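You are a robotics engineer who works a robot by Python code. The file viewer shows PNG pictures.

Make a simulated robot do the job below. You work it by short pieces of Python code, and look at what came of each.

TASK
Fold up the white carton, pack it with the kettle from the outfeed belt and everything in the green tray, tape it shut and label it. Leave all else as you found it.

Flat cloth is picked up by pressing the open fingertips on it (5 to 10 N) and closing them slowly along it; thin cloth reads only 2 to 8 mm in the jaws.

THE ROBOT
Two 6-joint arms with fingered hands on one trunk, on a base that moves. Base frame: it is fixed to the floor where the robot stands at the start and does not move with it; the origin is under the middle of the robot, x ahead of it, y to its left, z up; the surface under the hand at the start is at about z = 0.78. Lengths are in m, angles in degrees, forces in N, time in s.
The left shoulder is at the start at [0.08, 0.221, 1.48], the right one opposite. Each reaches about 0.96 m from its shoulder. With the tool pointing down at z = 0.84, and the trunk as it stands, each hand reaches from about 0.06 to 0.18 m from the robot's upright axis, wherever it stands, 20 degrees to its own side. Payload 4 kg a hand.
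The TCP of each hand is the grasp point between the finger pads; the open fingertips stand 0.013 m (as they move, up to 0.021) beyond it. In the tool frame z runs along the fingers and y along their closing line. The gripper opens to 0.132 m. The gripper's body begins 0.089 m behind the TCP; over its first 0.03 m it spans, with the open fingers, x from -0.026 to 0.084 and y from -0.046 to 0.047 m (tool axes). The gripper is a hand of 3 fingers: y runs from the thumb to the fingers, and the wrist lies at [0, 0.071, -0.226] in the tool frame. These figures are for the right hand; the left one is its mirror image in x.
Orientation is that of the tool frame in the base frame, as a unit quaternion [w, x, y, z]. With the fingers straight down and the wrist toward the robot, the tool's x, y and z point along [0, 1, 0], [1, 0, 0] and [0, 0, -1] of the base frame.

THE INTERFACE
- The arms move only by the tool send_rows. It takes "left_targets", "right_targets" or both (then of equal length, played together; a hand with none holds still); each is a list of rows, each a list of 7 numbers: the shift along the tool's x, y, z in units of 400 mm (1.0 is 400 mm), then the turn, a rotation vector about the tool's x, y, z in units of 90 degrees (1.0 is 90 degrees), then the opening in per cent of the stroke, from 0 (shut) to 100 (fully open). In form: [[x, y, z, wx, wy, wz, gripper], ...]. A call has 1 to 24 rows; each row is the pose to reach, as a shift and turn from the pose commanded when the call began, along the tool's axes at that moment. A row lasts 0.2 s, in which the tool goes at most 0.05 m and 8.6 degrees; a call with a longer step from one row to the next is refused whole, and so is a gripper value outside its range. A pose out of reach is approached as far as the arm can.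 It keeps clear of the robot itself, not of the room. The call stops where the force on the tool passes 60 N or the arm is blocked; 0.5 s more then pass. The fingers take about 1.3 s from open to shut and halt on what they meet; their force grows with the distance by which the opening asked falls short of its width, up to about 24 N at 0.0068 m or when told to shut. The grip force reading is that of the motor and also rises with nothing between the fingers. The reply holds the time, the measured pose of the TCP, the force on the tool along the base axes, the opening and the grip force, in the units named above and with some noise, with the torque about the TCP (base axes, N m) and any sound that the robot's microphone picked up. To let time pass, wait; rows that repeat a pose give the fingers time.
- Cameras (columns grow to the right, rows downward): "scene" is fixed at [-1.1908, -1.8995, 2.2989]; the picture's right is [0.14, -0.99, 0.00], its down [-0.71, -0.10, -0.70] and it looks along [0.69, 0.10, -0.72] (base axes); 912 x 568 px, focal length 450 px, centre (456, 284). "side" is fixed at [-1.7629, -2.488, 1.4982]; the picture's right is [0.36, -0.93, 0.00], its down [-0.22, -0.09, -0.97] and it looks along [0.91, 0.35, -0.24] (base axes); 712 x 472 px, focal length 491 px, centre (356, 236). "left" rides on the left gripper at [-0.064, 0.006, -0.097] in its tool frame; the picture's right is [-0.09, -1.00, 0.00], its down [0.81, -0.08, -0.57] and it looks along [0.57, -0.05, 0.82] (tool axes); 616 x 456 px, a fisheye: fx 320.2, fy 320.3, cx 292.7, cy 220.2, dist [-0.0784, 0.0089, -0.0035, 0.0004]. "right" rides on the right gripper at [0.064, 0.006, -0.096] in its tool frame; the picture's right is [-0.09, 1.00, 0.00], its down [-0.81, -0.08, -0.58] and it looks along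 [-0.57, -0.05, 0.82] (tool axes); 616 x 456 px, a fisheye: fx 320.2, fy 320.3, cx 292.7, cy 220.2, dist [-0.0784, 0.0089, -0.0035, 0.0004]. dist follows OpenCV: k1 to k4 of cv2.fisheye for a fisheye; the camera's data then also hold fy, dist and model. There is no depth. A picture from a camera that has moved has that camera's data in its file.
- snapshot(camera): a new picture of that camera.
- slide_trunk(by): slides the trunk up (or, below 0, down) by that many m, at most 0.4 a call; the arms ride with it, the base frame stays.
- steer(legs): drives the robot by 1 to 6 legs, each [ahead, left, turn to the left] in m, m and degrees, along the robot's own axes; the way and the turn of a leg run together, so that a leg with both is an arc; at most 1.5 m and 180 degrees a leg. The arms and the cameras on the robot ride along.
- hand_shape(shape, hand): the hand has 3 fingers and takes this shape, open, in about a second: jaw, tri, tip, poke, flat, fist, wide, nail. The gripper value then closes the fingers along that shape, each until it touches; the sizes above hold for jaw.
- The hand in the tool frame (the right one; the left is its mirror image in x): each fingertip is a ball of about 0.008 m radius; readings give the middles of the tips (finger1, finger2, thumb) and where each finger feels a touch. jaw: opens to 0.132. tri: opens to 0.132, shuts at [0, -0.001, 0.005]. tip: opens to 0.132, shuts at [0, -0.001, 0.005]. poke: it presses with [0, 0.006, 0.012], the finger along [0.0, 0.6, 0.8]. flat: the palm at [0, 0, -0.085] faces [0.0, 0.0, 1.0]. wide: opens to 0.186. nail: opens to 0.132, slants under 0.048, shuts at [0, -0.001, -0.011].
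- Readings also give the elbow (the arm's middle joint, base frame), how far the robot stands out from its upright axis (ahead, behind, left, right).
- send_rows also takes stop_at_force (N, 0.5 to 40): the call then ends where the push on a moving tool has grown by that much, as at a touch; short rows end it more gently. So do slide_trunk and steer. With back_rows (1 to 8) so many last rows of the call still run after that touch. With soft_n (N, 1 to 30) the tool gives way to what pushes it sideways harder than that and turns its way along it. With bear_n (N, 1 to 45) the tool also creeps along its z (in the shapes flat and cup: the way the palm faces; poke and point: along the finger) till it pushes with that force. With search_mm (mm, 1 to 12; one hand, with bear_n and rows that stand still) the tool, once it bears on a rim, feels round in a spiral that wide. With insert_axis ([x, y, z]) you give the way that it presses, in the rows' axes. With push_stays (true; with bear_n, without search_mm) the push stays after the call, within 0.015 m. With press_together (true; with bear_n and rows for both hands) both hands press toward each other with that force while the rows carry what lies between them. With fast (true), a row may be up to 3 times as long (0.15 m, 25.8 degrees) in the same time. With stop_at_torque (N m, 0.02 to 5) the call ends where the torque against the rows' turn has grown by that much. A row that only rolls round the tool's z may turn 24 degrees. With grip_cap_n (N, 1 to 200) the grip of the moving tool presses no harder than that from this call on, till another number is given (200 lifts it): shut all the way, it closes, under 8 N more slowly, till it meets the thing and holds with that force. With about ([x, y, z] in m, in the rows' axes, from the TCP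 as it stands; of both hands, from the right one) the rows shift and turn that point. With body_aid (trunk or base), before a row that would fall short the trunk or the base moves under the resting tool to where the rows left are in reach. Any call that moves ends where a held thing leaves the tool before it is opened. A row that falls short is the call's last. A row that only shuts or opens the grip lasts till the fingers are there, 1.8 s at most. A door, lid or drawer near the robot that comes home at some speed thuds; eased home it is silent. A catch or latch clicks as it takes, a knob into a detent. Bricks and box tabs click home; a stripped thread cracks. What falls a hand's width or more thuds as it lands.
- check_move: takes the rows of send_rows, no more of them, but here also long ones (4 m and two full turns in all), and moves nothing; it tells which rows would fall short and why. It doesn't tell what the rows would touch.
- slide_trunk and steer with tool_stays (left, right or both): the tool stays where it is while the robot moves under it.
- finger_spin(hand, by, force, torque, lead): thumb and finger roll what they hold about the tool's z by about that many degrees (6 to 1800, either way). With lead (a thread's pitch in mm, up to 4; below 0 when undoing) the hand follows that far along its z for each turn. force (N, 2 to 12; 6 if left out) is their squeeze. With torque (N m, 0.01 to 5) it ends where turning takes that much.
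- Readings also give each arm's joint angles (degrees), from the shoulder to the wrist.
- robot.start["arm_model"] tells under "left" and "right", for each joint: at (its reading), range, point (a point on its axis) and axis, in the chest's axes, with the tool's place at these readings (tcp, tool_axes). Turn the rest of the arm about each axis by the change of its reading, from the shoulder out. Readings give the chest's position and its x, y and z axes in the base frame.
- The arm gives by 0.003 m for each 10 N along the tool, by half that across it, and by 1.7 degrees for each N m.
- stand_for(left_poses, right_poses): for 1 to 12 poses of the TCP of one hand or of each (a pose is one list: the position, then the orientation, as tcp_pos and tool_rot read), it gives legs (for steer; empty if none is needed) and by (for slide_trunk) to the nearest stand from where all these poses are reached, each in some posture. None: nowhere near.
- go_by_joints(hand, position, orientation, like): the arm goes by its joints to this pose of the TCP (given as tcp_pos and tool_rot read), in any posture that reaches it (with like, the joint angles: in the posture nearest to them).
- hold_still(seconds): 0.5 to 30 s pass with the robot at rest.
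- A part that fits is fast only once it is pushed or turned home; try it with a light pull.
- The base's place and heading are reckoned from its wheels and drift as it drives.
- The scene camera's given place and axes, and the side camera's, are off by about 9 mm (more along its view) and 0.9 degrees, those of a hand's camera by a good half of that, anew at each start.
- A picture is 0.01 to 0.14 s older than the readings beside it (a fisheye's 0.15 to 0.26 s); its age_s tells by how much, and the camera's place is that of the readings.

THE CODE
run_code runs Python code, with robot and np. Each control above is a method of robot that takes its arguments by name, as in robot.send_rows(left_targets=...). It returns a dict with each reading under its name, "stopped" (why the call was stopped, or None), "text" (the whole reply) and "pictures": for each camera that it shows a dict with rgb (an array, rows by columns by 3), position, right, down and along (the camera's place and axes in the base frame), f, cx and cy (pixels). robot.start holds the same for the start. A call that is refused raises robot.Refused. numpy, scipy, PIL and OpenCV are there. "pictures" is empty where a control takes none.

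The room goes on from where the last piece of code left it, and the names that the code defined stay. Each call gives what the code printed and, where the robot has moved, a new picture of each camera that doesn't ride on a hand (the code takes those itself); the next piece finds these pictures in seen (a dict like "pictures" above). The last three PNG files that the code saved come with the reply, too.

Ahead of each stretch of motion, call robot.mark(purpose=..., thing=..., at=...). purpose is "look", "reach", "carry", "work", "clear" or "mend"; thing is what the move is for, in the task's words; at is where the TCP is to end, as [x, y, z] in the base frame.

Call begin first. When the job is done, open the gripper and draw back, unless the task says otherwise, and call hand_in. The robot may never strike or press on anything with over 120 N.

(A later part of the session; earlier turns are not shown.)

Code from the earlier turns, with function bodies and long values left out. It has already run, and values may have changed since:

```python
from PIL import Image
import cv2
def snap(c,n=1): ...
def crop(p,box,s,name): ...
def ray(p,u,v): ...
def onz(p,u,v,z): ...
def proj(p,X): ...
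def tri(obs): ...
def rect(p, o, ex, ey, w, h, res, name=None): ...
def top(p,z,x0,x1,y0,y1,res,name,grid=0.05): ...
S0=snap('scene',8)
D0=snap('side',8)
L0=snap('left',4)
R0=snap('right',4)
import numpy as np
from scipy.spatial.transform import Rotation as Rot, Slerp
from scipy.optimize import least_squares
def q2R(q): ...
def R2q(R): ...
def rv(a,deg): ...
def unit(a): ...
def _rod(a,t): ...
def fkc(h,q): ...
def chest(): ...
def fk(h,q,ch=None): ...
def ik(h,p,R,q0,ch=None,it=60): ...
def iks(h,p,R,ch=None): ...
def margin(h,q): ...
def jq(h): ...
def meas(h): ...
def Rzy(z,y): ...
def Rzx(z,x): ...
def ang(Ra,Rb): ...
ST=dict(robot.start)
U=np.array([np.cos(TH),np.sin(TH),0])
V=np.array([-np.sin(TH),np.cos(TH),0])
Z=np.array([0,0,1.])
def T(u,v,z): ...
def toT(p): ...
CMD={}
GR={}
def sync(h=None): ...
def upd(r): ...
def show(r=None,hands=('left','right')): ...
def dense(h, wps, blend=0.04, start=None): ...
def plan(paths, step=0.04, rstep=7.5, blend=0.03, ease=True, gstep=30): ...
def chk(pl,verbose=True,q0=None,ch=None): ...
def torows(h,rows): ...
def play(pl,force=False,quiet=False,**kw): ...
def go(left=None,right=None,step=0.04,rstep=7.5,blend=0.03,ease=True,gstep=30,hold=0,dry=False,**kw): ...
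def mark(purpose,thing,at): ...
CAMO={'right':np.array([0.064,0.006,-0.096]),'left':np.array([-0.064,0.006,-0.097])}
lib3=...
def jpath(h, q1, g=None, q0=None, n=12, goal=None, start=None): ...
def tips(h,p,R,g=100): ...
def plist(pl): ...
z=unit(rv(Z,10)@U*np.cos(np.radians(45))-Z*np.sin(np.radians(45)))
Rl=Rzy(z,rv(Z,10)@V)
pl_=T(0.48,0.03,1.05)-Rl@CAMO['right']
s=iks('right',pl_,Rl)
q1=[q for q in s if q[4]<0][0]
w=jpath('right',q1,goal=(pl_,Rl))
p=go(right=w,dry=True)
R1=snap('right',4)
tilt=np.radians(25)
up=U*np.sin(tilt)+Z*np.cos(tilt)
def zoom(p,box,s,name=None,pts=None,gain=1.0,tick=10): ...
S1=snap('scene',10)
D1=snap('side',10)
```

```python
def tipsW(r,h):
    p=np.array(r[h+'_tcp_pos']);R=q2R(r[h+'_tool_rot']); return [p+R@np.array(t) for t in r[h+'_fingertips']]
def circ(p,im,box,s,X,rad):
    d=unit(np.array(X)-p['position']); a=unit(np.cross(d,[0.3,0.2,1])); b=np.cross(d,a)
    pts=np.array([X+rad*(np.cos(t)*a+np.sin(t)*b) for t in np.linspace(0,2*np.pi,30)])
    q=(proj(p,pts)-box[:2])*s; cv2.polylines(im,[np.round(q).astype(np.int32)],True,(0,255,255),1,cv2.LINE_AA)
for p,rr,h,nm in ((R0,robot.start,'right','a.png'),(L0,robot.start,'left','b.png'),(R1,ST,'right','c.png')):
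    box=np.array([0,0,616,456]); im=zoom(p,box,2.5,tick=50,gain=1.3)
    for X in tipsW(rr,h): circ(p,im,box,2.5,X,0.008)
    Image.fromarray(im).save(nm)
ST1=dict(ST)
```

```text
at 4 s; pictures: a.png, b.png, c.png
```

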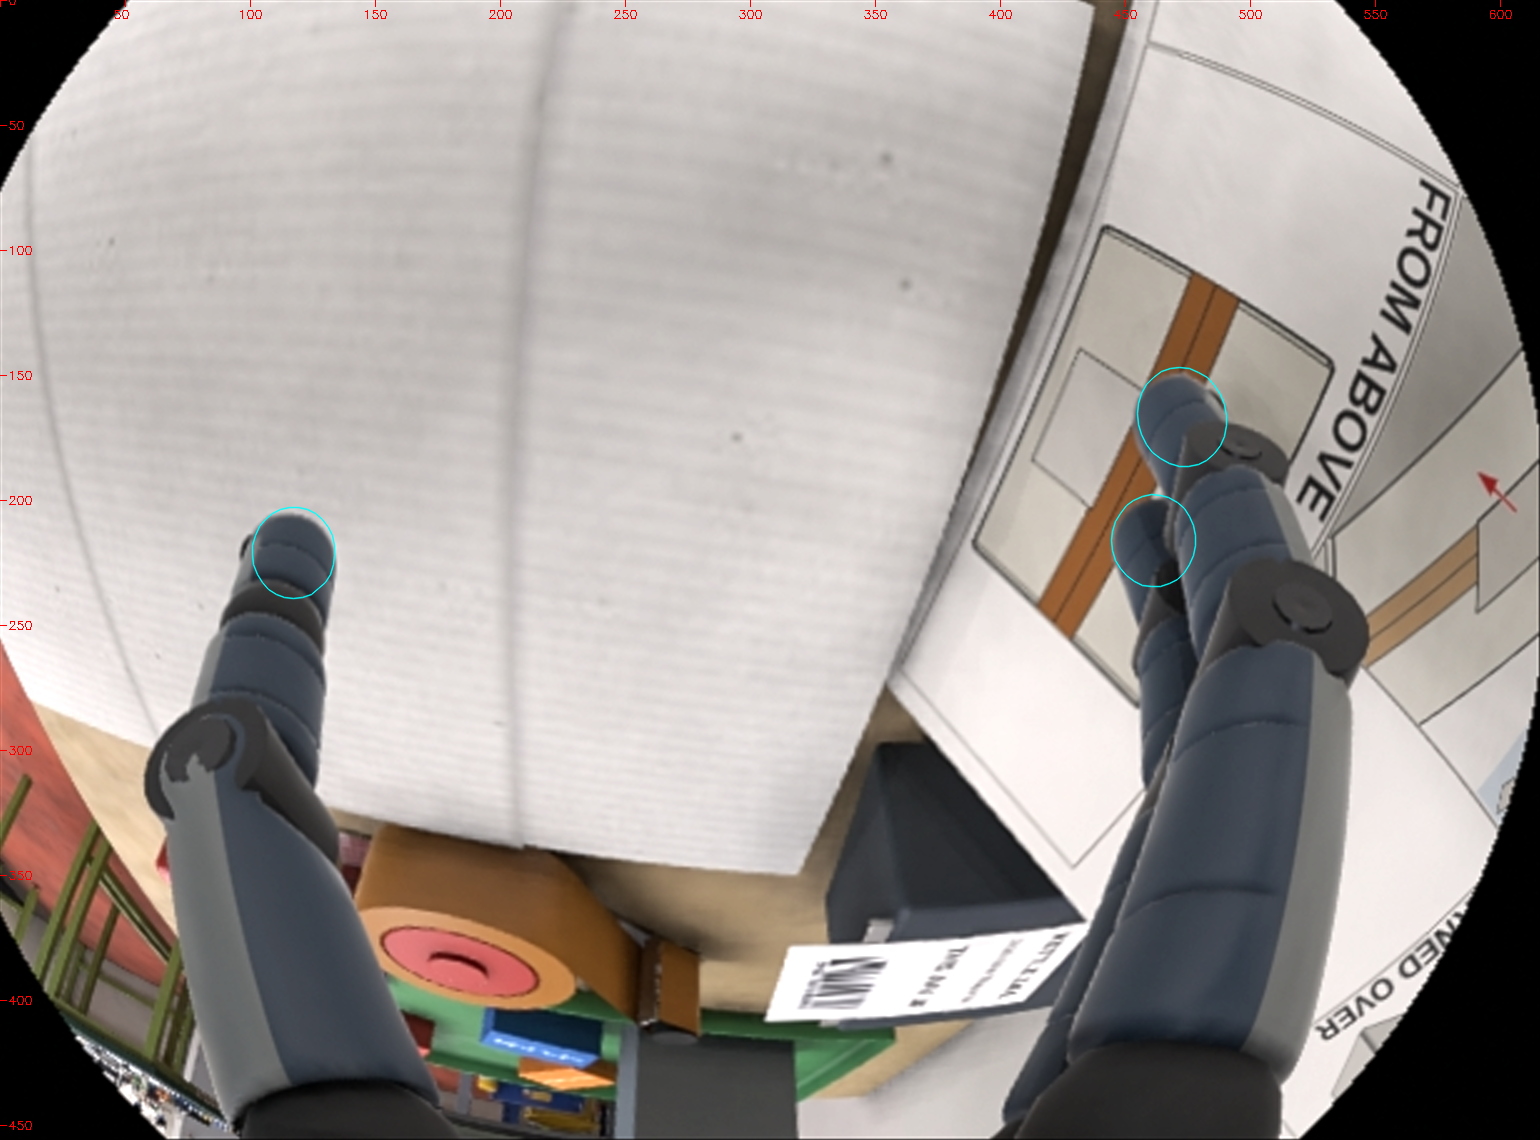

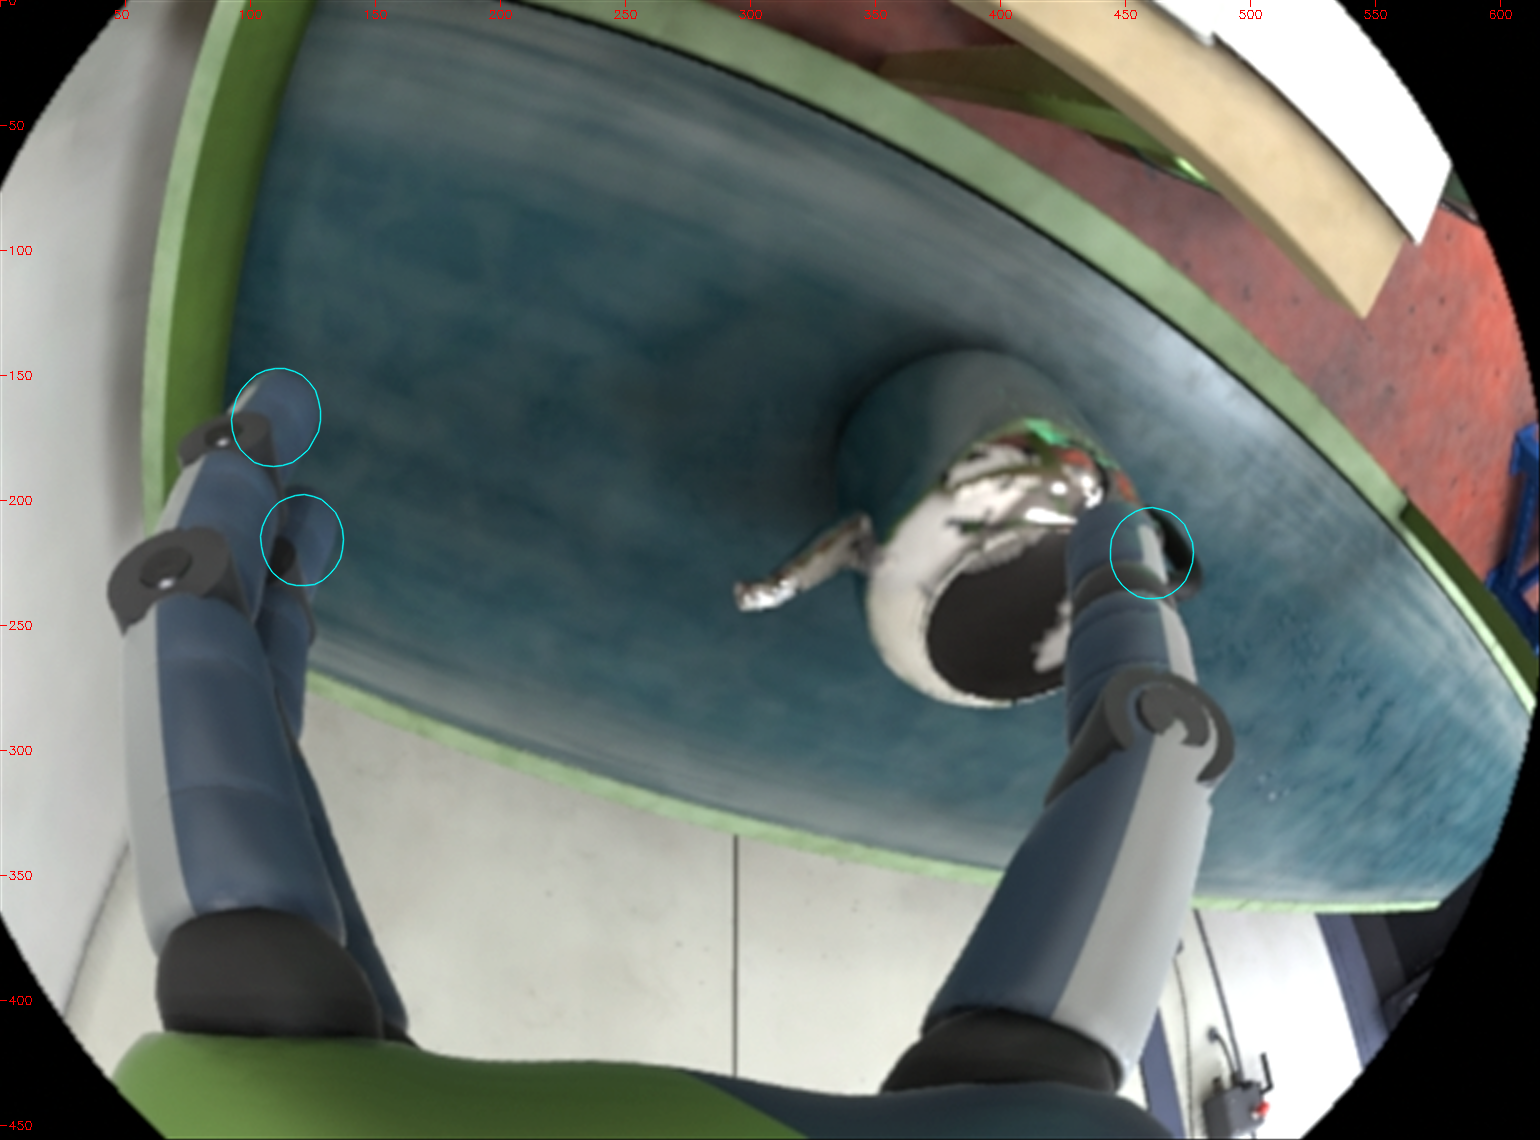

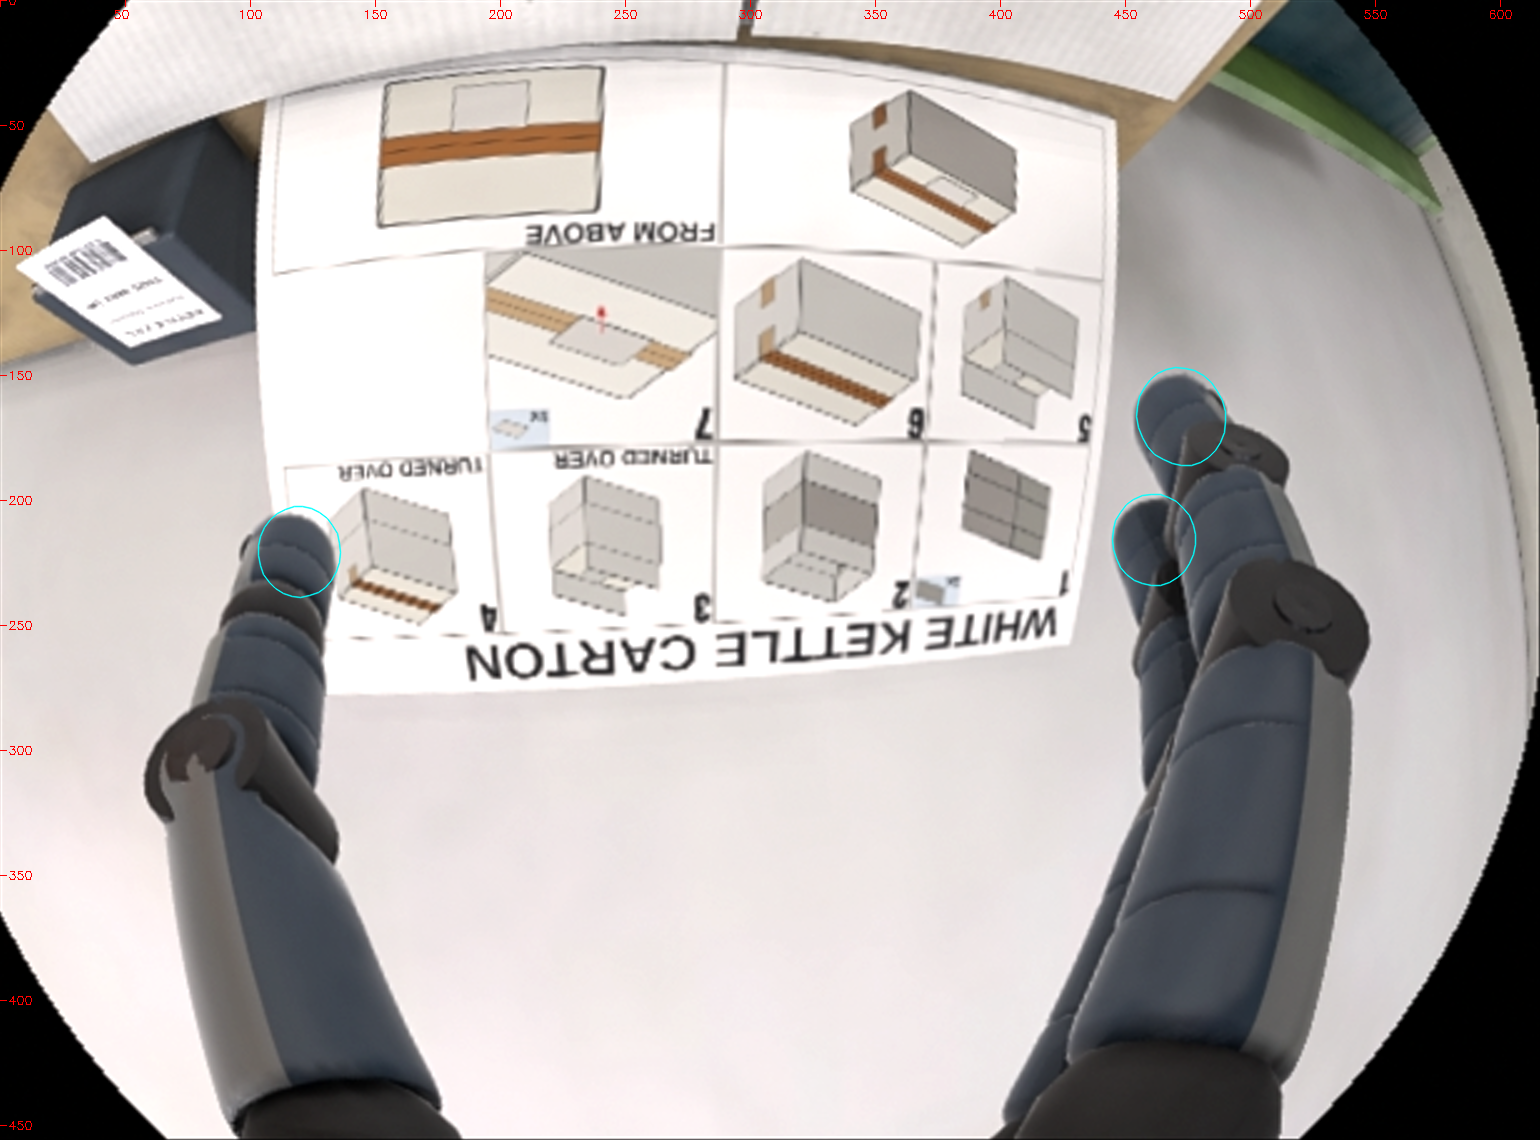

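```python
def adj(p,x):
    B=np.stack([p['right'],p['down'],p['along']],1); Uu,_,Vt=np.linalg.svd(B); B=Uu@Vt
    q=dict(p); q['position']=np.array(p['position'])+B@x[:3]; B2=B@Rot.from_rotvec(x[3:]).as_matrix()
    q['right'],q['down'],q['along']=B2.T; return q
PICS={'S':(S1,'scene'),'D':(D1,'side'),'R0':(R0,'right'),'R1':(R1,'right'),'L0':(L0,'left')}
k=lambda a,b:(a/2.5,b/2.5)
OB={
'FL':{'S':(153.5,188.2),'D':(135.4,220.4),'R1':k(1174,100)},
'FS':{'S':(183.2,196.3),'R1':k(737,41),'R0':(436.8,1.2)},
'FR':{'S':(228.8,210.2),'R1':k(91,161),'R0':(319.3,349.6)},
'NR':{'S':(167.8,256.7),'D':(121.4,244.1)},
'NL':{'S':(89.7,228.7),'D':(75.7,231.7),'L0':(567.2,97.2)},
'cTL':{'S':(162.8,134.5),'D':(159,180.3),'R1':k(1070,643)},
'cTR':{'S':(217.7,152),'D':(192.9,186.1)},
'cBL':{'S':(160.5,186.2),'D':(142,221),'R1':k(1116,120)},
'lNL':{'S':(215.7,200.8),'R0':(315.5,378.5),'R1':k(105,215)},
'lNR':{'S':(227,203.7),'R0':(305.8,408.5),'R1':k(16,265)},
'lFL':{'S':(228.8,188.8),'R0':(435,368.8),'R1':k(221,316)},
'lFR':{'S':(240.2,191.5),'R0':(410,400),'R1':k(126,346)},
'tNR':{'S':(234.2,294.2),'D':(157.1,263.9)},
'tFR':{'S':(322,216),'D':(260,239)},
'dA':{'R0':(441.6,90.4),'R1':k(604,66)},'dB':{'R0':(533.6,146.8),'R1':k(599,209)},'dC':{'R0':(389.2,217.2),'R1':k(386,85)},
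'dF':{'R0':(429.2,346.4),'R1':k(273,274)},'dG':{'R0':(458.8,17.6),'R1':k(724,63)},'dH':{'R0':(591.2,189.2),'R1':k(601,306)},
}
nomt=lambda h:[np.array(a)*([1,1,1] if h=='right' else [-1,1,1]) for a in ([0.012,0.0745,0.005],[-0.012,0.0745,0.005],[0,-0.075,0.004])]
def tw(r,h): 
    p=np.array(r[h+'_tcp_pos']);R=q2R(r[h+'_tool_rot']); return [p+R@t for t in nomt(h)]
r0=robot.start
KN=[('S',tw(r0,'right')[2],(174.0,203.2)),('S',tw(r0,'left')[2],(86.2,195.3)),('S',tw(ST1,'right')[2],(165.5,174.7)),
('D',tw(r0,'right')[2],(144.8,216.9)),('D',tw(r0,'left')[2],(84.4,211.7)),('D',tw(ST1,'right')[2],(146.1,192.4)),
('R0',tw(r0,'right')[2],(116.5,222.5)),('R0',tw(r0,'right')[0],(471.5,168)),('R0',tw(r0,'right')[1],(461.5,217)),
('L0',tw(r0,'left')[2],(444.5,218)),('L0',tw(r0,'left')[0],(110,165.5)),('L0',tw(r0,'left')[1],(118.5,212))]
cams=['scene','side','right','left']
def runBA(zpri):
    names=list(OB); X0=[tri([(PICS[c][0],*uv) for c,uv in OB[n].items()])[0] for n in names]
    def res(x):
        cx={c:x[6*i:6*i+6] for i,c in enumerate(cams)}; Pp={k_:adj(p,cx[c]) for k_,(p,c) in PICS.items()}
        X=x[24:].reshape(-1,3); r=[]
        for n,Xi in zip(names,X):
            for c,uv in OB[n].items(): r+=list((proj(Pp[c],Xi)-uv)/(0.5 if c in 'SD' else 1.0))
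            if n in zpri: r.append((Xi[2]-zpri[n][0])/zpri[n][1])
        for c,Xi,uv in KN: r+=list((proj(Pp[c],Xi)-uv)/(0.5 if c in 'SD' else 1.5))
        for c in cams:
            s=1 if c in('scene','side') else 0.55
            r+=list(cx[c][:3]/(0.008*s))+list(cx[c][3:]/np.radians(0.7*s))
        return np.array(r)
    o=least_squares(res,np.r_[np.zeros(24),np.ravel(X0)],loss='soft_l1')
    return {c:o.x[6*i:6*i+6] for i,c in enumerate(cams)},dict(zip(names,o.x[24:].reshape(-1,3))),o
CX,XP,o=runBA({'tNR':(0.78,0.005),'tFR':(0.78,0.005),'NR':(0.787,0.005),'NL':(0.787,0.005)})
print(o.cost,len(o.fun),np.abs(o.fun).max())
for c in cams: print(c,CX[c][:3]*1000,np.degrees(CX[c][3:]))
for n in XP: print(n,XP[n].round(4),toT(XP[n]).round(4))
```

```text
22.456793656470666 152 2.729551408516869
scene [ 2.109  1.449 -4.97 ] [-0.017  0.844 -0.39 ]
side [ 1.798 -1.203  0.661] [-0.092 -0.319 -0.348]
right [-0.426 -1.147  1.902] [-0.298  0.557  0.388]
left [ 4.861  1.976 -7.219] [ 0.01   0.057 -0.364]
FL [0.762 0.115 0.787] [0.706 0.308 0.787]
FS [ 0.706 -0.108  0.796] [0.71  0.078 0.796]
FR [ 0.622 -0.423  0.795] [ 0.711 -0.247  0.795]
NR [ 0.232 -0.305  0.789] [ 0.303 -0.234  0.789]
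NL [0.372 0.22  0.787] [0.302 0.309 0.787]
cTL [0.926 0.035 1.046] [0.885 0.274 1.046]
cTR [ 0.793 -0.364  1.046] [ 0.86  -0.147  1.046]
cBL [0.791 0.088 0.782] [0.741 0.29  0.782]
lNL [ 0.618 -0.371  0.855] [ 0.693 -0.199  0.855]
lNR [ 0.605 -0.444  0.857] [ 0.699 -0.272  0.857]
lFL [ 0.728 -0.389  0.856] [ 0.804 -0.187  0.856]
lFR [ 0.718 -0.463  0.857] [ 0.814 -0.261  0.857]
tNR [ 0.051 -0.731  0.778] [ 0.239 -0.693  0.778]
tFR [ 0.672 -0.929  0.778] [ 0.89  -0.723  0.778]
dA [ 0.71  -0.167  0.792] [0.729 0.022 0.792]
dB [ 0.747 -0.18   0.848] [0.768 0.019 0.848]
dC [ 0.679 -0.26   0.792] [ 0.723 -0.076  0.792]
dF [ 0.702 -0.325  0.865] [ 0.762 -0.132  0.865]
dG [ 0.723 -0.116  0.792] [0.729 0.075 0.792]
dH [ 0.778 -0.188  0.88 ] [0.801 0.019 0.88 ]
at 4 s; pictures: none, as the robot has not moved
```

```python
def cal(p,c): return adj(p,CX[c])
def shot(c,n=1): return cal(snap(c,n),c)
def topT(p,z,u0,u1,v0,v1,res,name=None,grid=0.05,gain=1.0):
    im=rect(p,T(u1,v1,z),-V,-U,v1-v0,u1-u0,res).copy(); im=np.clip(im*gain,0,255).astype(np.uint8)
    for x in np.arange(np.ceil(u0/grid)*grid,u1,grid):
        r=int(round((u1-x)/res)); cv2.putText(im,'%.2f'%x,(2,r+4),0,0.4,(255,0,0),1)
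        for y in np.arange(np.ceil(v0/grid)*grid,v1,grid):
            c=int(round((v1-y)/res)); cv2.drawMarker(im,(c,r),(0,120,255),cv2.MARKER_CROSS,5,1)
    for y in np.arange(np.ceil(v0/grid)*grid,v1,grid):
        c=int(round((v1-y)/res)); cv2.putText(im,'%.2f'%y,(c-18,12),0,0.4,(255,0,0),1)
    if name: Image.fromarray(im).save(name)
    return im
S0c,S1c,D0c,D1c,R0c,R1c,L0c=cal(S0,'scene'),cal(S1,'scene'),cal(D0,'side'),cal(D1,'side'),cal(R0,'right'),cal(R1,'right'),cal(L0,'left')
topT(S1c,0.79,0.2,0.95,-0.75,0.4,0.00075,'a.png')
topT(R0c,0.793,0.28,0.78,-0.32,0.12,0.0005,'b.png')
a=zoom(S0c,(45,200,115,265),11,gain=1.5); b=zoom(D0c,(35,215,100,280),11,gain=1.5)
Image.fromarray(np.hstack([a,b])).save('c.png')
```

```text
at 4 s; pictures: a.png, b.png, c.png
```

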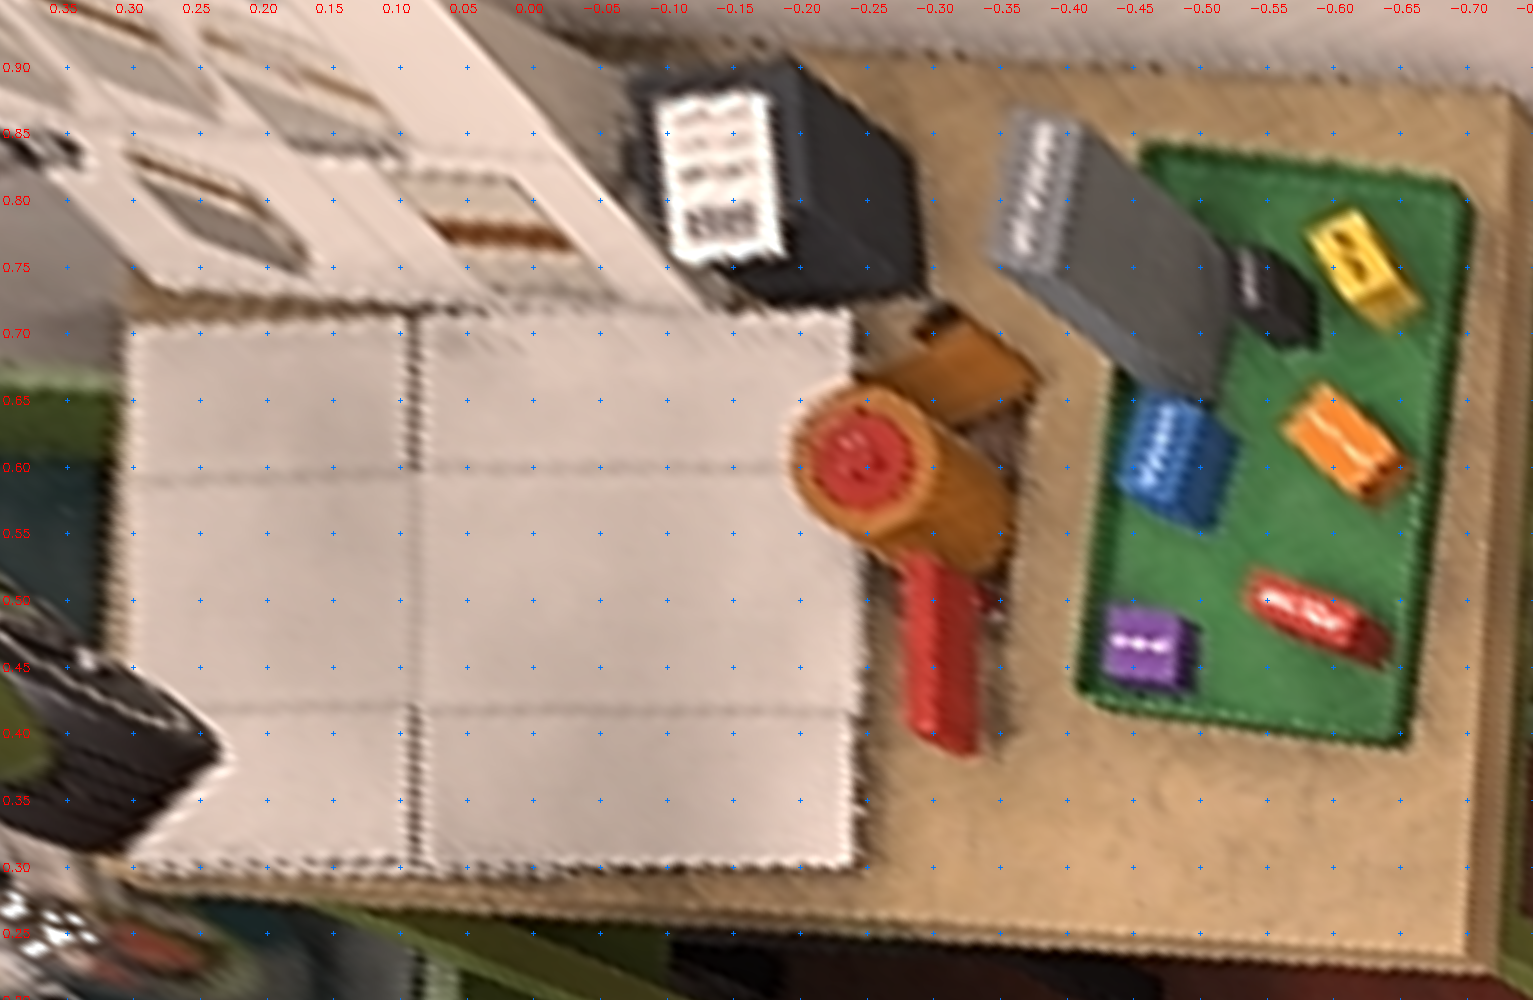

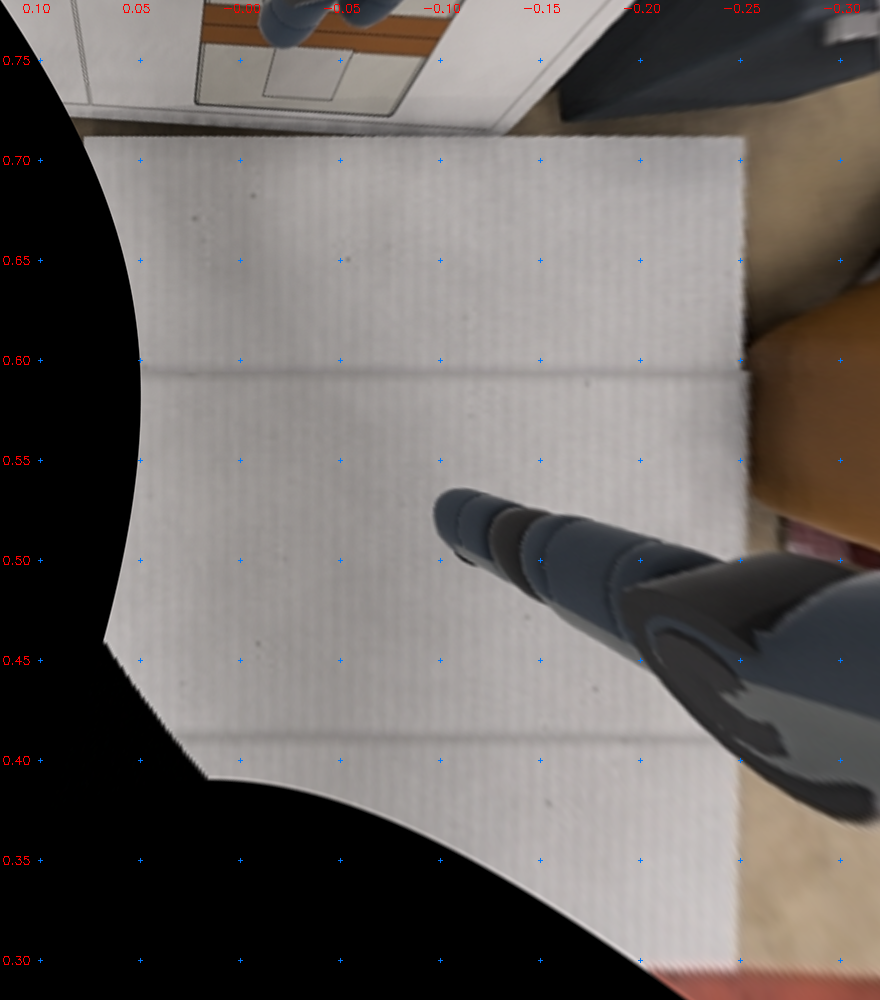

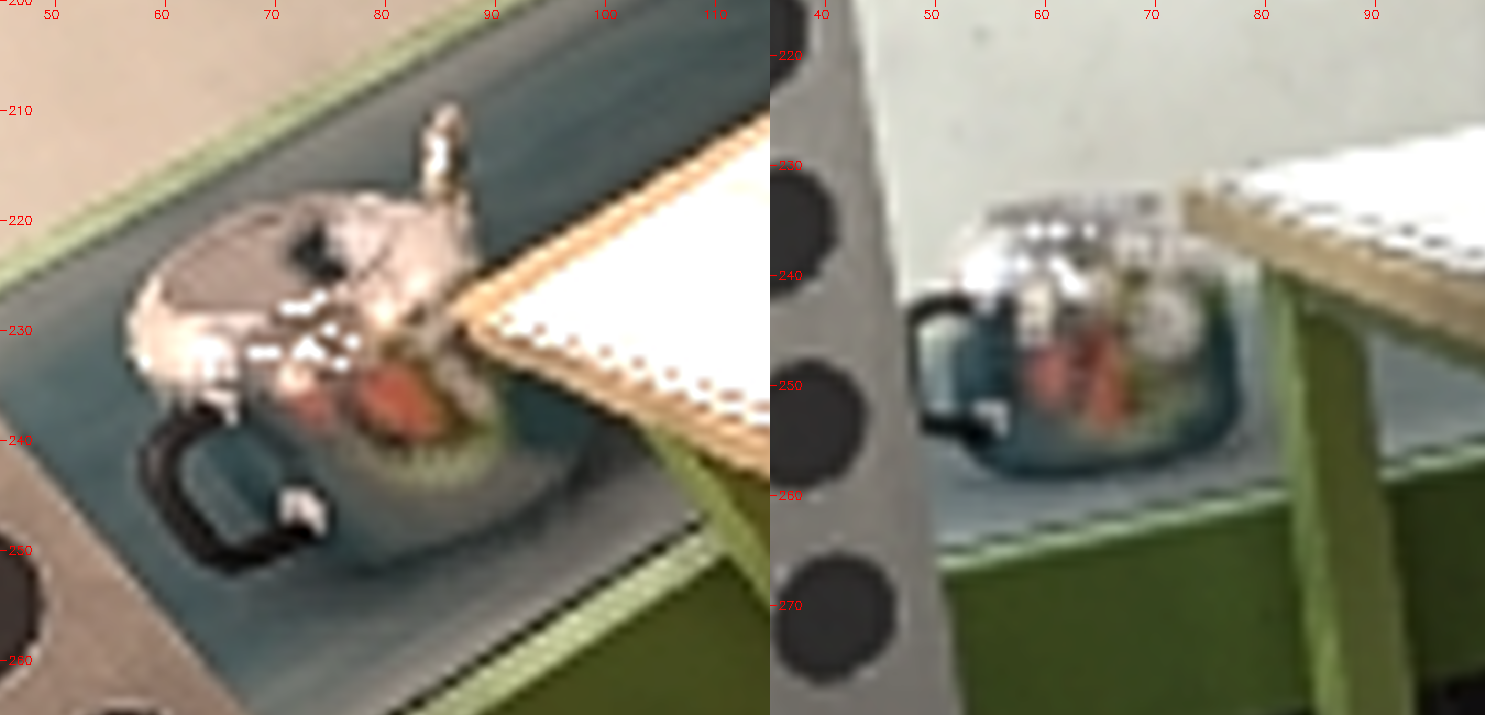

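```python
for nm,ob in {'spout':[(S0c,85.7,210.2),(L0c,297,238)],'hlow':[(S0c,72.5,246.3),(D0c,55.5,252.7)],'hup':[(S0c,65.3,236.5),(D0c,54,241.5)],'open':[(S0c,69.5,223),(D0c,62.8,234.3),(L0c,413,245)],'bottom':[(S0c,86,240),(D0c,65.5,256),(L0c,390,185)]}.items():
    X,e=tri(ob); print(nm,toT(X),np.round(e,4))
for z in (0.58,0.6,0.62):
    print(z,[toT(onz(L0c,u,v,z)) for u,v in ((300,8),(450,110),(562,205))],[toT(onz(S0c,u,v,z)) for u,v in ((85,264),(110,249))],[toT(onz(D0c,u,v,z)) for u,v in ((52,267),(82,261.5))])
def chestAt(u,v,z,yaw=-15): 
    C=rv(Z,yaw); return (T(u,v,z)+C@[0.004,0,0],C)
def Rp(pitch,y,yaw=0):
    z=rv(Z,yaw)@(U*np.cos(np.radians(pitch))-Z*np.sin(np.radians(pitch))); return Rzy(z,y)
poses=[('left',T(0.30,0.12,0.82),Rp(10,Z,-30)),('left',T(0.32,0.309,0.97),Rp(-30,V)),('left',T(0.42,0.25,1.18),Rp(60,V)),
('right',T(0.30,0.03,0.82),Rp(20,Z,10)),('right',T(0.32,-0.015,0.97),Rp(-30,-V)),('right',T(0.42,-0.07,1.18),Rp(60,-V))]
for bu in (-0.15,-0.25):
  for cz in (1.3,1.4,1.48,1.58):
    print(bu,cz)
    for h,p,R in poses: print('   ',h,[q.round(0) for q in iks(h,p,R,chestAt(bu,0.1,cz))])
```

```text
spout [0.45  0.578 0.723] [0.001 0.001]
hlow [0.263 0.526 0.62 ] [0. 0.]
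hup [0.259 0.511 0.698] [0.001 0.001]
open [0.328 0.54  0.729] [0.002 0.001 0.002]
bottom [0.329 0.535 0.593] [0.015 0.013 0.006]
0.58 [array([0.529, 0.357, 0.58 ]), array([0.287, 0.396, 0.58 ]), array([-0.102,  0.408,  0.58 ])] [array([0.211, 0.392, 0.58 ]), array([0.353, 0.377, 0.58 ])] [array([0.164, 0.354, 0.58 ]), array([0.331, 0.327, 0.58 ])]
0.6 [array([0.529, 0.359, 0.6  ]), array([0.299, 0.395, 0.6  ]), array([-0.071,  0.407,  0.6  ])] [array([0.201, 0.363, 0.6  ]), array([0.341, 0.347, 0.6  ])] [array([0.138, 0.284, 0.6  ]), array([0.301, 0.258, 0.6  ])]
0.62 [array([0.529, 0.36 , 0.62 ]), array([0.311, 0.395, 0.62 ]), array([-0.039,  0.406,  0.62 ])] [array([0.191, 0.333, 0.62 ]), array([0.329, 0.318, 0.62 ])] [array([0.111, 0.214, 0.62 ]), array([0.27 , 0.188, 0.62 ])]
-0.15 1.3
    left [array([-27., -26., 119.,   3., -53.,  -4.])]
    left [array([ 17., -26., 107., -61.,  67., 139.]), array([ 17., -26., 107., 119., -67., -41.])]
    left []
    right [array([-33., -25., 124., -12., -72.,  24.])]
    right [array([-10., -27., 107., -46.,  46., 120.]), array([-10., -27., 108., 134., -46., -60.])]
    right []
-0.15 1.4
    left [array([-27., -23., 101.,   3., -37.,  -5.])]
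    left [array([ 17., -20.,  85., -57.,  76., 125.]), array([ 17., -20.,  85., 123., -76., -55.])]
    left [array([   0.,   26.,  129.,   46., -116.,  114.]), array([   0.,   26.,  129., -134.,  116.,  -66.])]
    right [array([-33., -24., 107., -13., -56.,  27.])]
    right [array([-10., -21.,  85., -37.,  58., 106.]), array([-10., -21.,  85., 143., -58., -74.])]
    right []
-0.15 1.48
    left [array([-27., -18.,  82.,   5., -24.,  -7.])]
    left [array([ 17., -11.,  61., -54.,  84., 112.]), array([ 17., -11.,  61., 126., -84., -68.])]
    left [array([   0.,   15.,  126.,   42., -107.,  104.]), array([   0.,   15.,  126., -138.,  107.,  -76.])]
    right [array([-33., -20.,  90., -16., -44.,  32.]), array([ -33.,  -20.,   90.,  164.,   44., -148.])]
    right [array([-10., -12.,  62., -33.,  70.,  97.]), array([-10., -12.,  62., 147., -70., -83.])]
    right [array([   3.,   16.,  126.,   44., -108.,  103.]), array([   3.,   16.,  126., -136.,  108.,  -77.])]
-0.15 1.58
    left [array([-27.,  -5.,  48.,  30.,  -4., -32.]), array([ -27.,   -5.,   48., -148.,    4.,  146.])]
    left []
    left [array([  0.,   6., 119.,  40., -94.,  93.]), array([   0.,    6.,  119., -140.,   94.,  -87.])]
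    right [array([-33., -10.,  62., -26., -26.,  43.]), array([ -33.,  -10.,   62.,  154.,   26., -137.])]
    right []
    right [array([  3.,   6., 119.,  42., -95.,  91.]), array([   3.,    6.,  119., -138.,   95.,  -89.])]
-0.25 1.3
    left [array([-18., -12., 109.,   9., -58., -14.])]
    left [array([ 11., -11.,  96., -61.,  61., 140.]), array([ 11., -11.,  96., 119., -61., -40.])]
    left []
    right [array([-23., -11., 113.,  -6., -74.,  13.])]
    right [array([ -7., -12.,  97., -51.,  46., 127.]), array([ -7., -12.,  97., 129., -46., -53.])]
    right []
-0.25 1.4
    left [array([-18., -10.,  90.,  11., -41., -18.])]
    left [array([ 11.,  -6.,  73., -54.,  70., 123.]), array([ 11.,  -6.,  73., 126., -70., -56.])]
    left [array([   0.,   36.,  109.,   43., -109.,  106.]), array([   0.,   36.,  109., -137.,  109.,  -74.])]
    right [array([-23., -10.,  96.,  -7., -57.,  15.])]
    right [array([ -7.,  -6.,  74., -41.,  58., 111.]), array([ -7.,  -6.,  74., 139., -58., -69.])]
    right [array([   2.,   36.,  109.,   44., -110.,  105.]), array([   2.,   36.,  109., -136.,  110.,  -75.])]
-0.25 1.48
    left [array([-18.,  -5.,  70.,  17., -27., -24.]), array([ -18.,   -5.,   70., -164.,   27.,  156.])]
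    left [array([ 11.,   4.,  44., -50.,  82., 109.]), array([ 11.,   4.,  44., 130., -82., -71.])]
    left [array([   0.,   27.,  107.,   41., -101.,   99.]), array([   0.,   27.,  107., -139.,  101.,  -81.])]
    right [array([-23.,  -7.,  79.,  -9., -43.,  18.])]
    right [array([ -7.,   4.,  46., -36.,  72.,  99.]), array([ -7.,   4.,  45., 144., -72., -81.])]
    right [array([   2.,   27.,  107.,   42., -102.,   98.]), array([   2.,   27.,  107., -138.,  102.,  -82.])]
-0.25 1.58
    left [array([ -18.,   15.,   20.,  118.,   -8., -127.]), array([-18.,  15.,  20., -62.,   8.,  53.]), array([ -18.,   22.,    5.,  147.,  -14., -156.]), array([-18.,  22.,   5., -33.,  14.,  24.])]
    left []
    left [array([  0.,  19., 100.,  40., -90.,  90.]), array([   0.,   20.,  100., -140.,   90.,  -90.])]
    right [array([-23.,   5.,  46., -17., -22.,  27.]), array([ -23.,    5.,   46.,  163.,   22., -153.])]
    right []
    right [array([  2.,  20., 100.,  41., -91.,  88.]), array([   2.,   20.,  100., -139.,   91.,  -92.])]
at 4 s; pictures: none, as the robot has not moved
```

```python
tgt=T(-0.20,0.07,0)
d=rv(Z,7.5)@tgt
mark('reach','white carton',T(0.40,0.37,0.877))
r=upd(robot.steer(legs=[[float(d[0]),float(d[1]),-14.7]])); sync(); show(r)
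print(r['robot x, y, heading'],toT(np.array(r['chest position'])),r['stands out'])
R2=shot('right',3); L2=shot('left',3); S2=shot('scene',6); D2=shot('side',6)
zoom(R2,(0,0,616,456),2.5,'a.png',tick=50,pts=[XP[n] for n in XP])
zoom(L2,(0,0,616,456),2.5,'b.png',tick=50,pts=[XP[n] for n in XP],gain=1.2)
a=zoom(S2,(40,130,190,230),6,pts=[tw(r,'left')[2],tw(r,'right')[2]]); b=zoom(D2,(30,150,150,250),6,pts=[tw(r,'left')[2],tw(r,'right')[2]])
Image.fromarray(np.hstack([a,b])).save('c.png')
```

```text
t 6.7 stopped: None
  left T [0.407 0.38  0.877] F(T) [-0.3 -0.2 -0.1] tq [0.   0.02 0.02] w 0.1319 gf 0.1 q [   8.   42.   33.   -6. -115.   -9.] err [0. 0. 0.] 0.0
  right T [ 0.384 -0.038  1.029] F(T) [ 0.1 -0.2  0.5] tq [ 0.01 -0.02  0.  ] w 0.1318 gf 0.2 q [-29.   4. 106. -57. -96. -52.] err [0. 0. 0.] 0.0
[-0.174, 0.1162, -14.9] [-0.195  0.07   1.48 ] [0.739, 0.29, 0.351, 0.318]
at 7 s; pictures: scene, side, a.png, b.png, c.png
```

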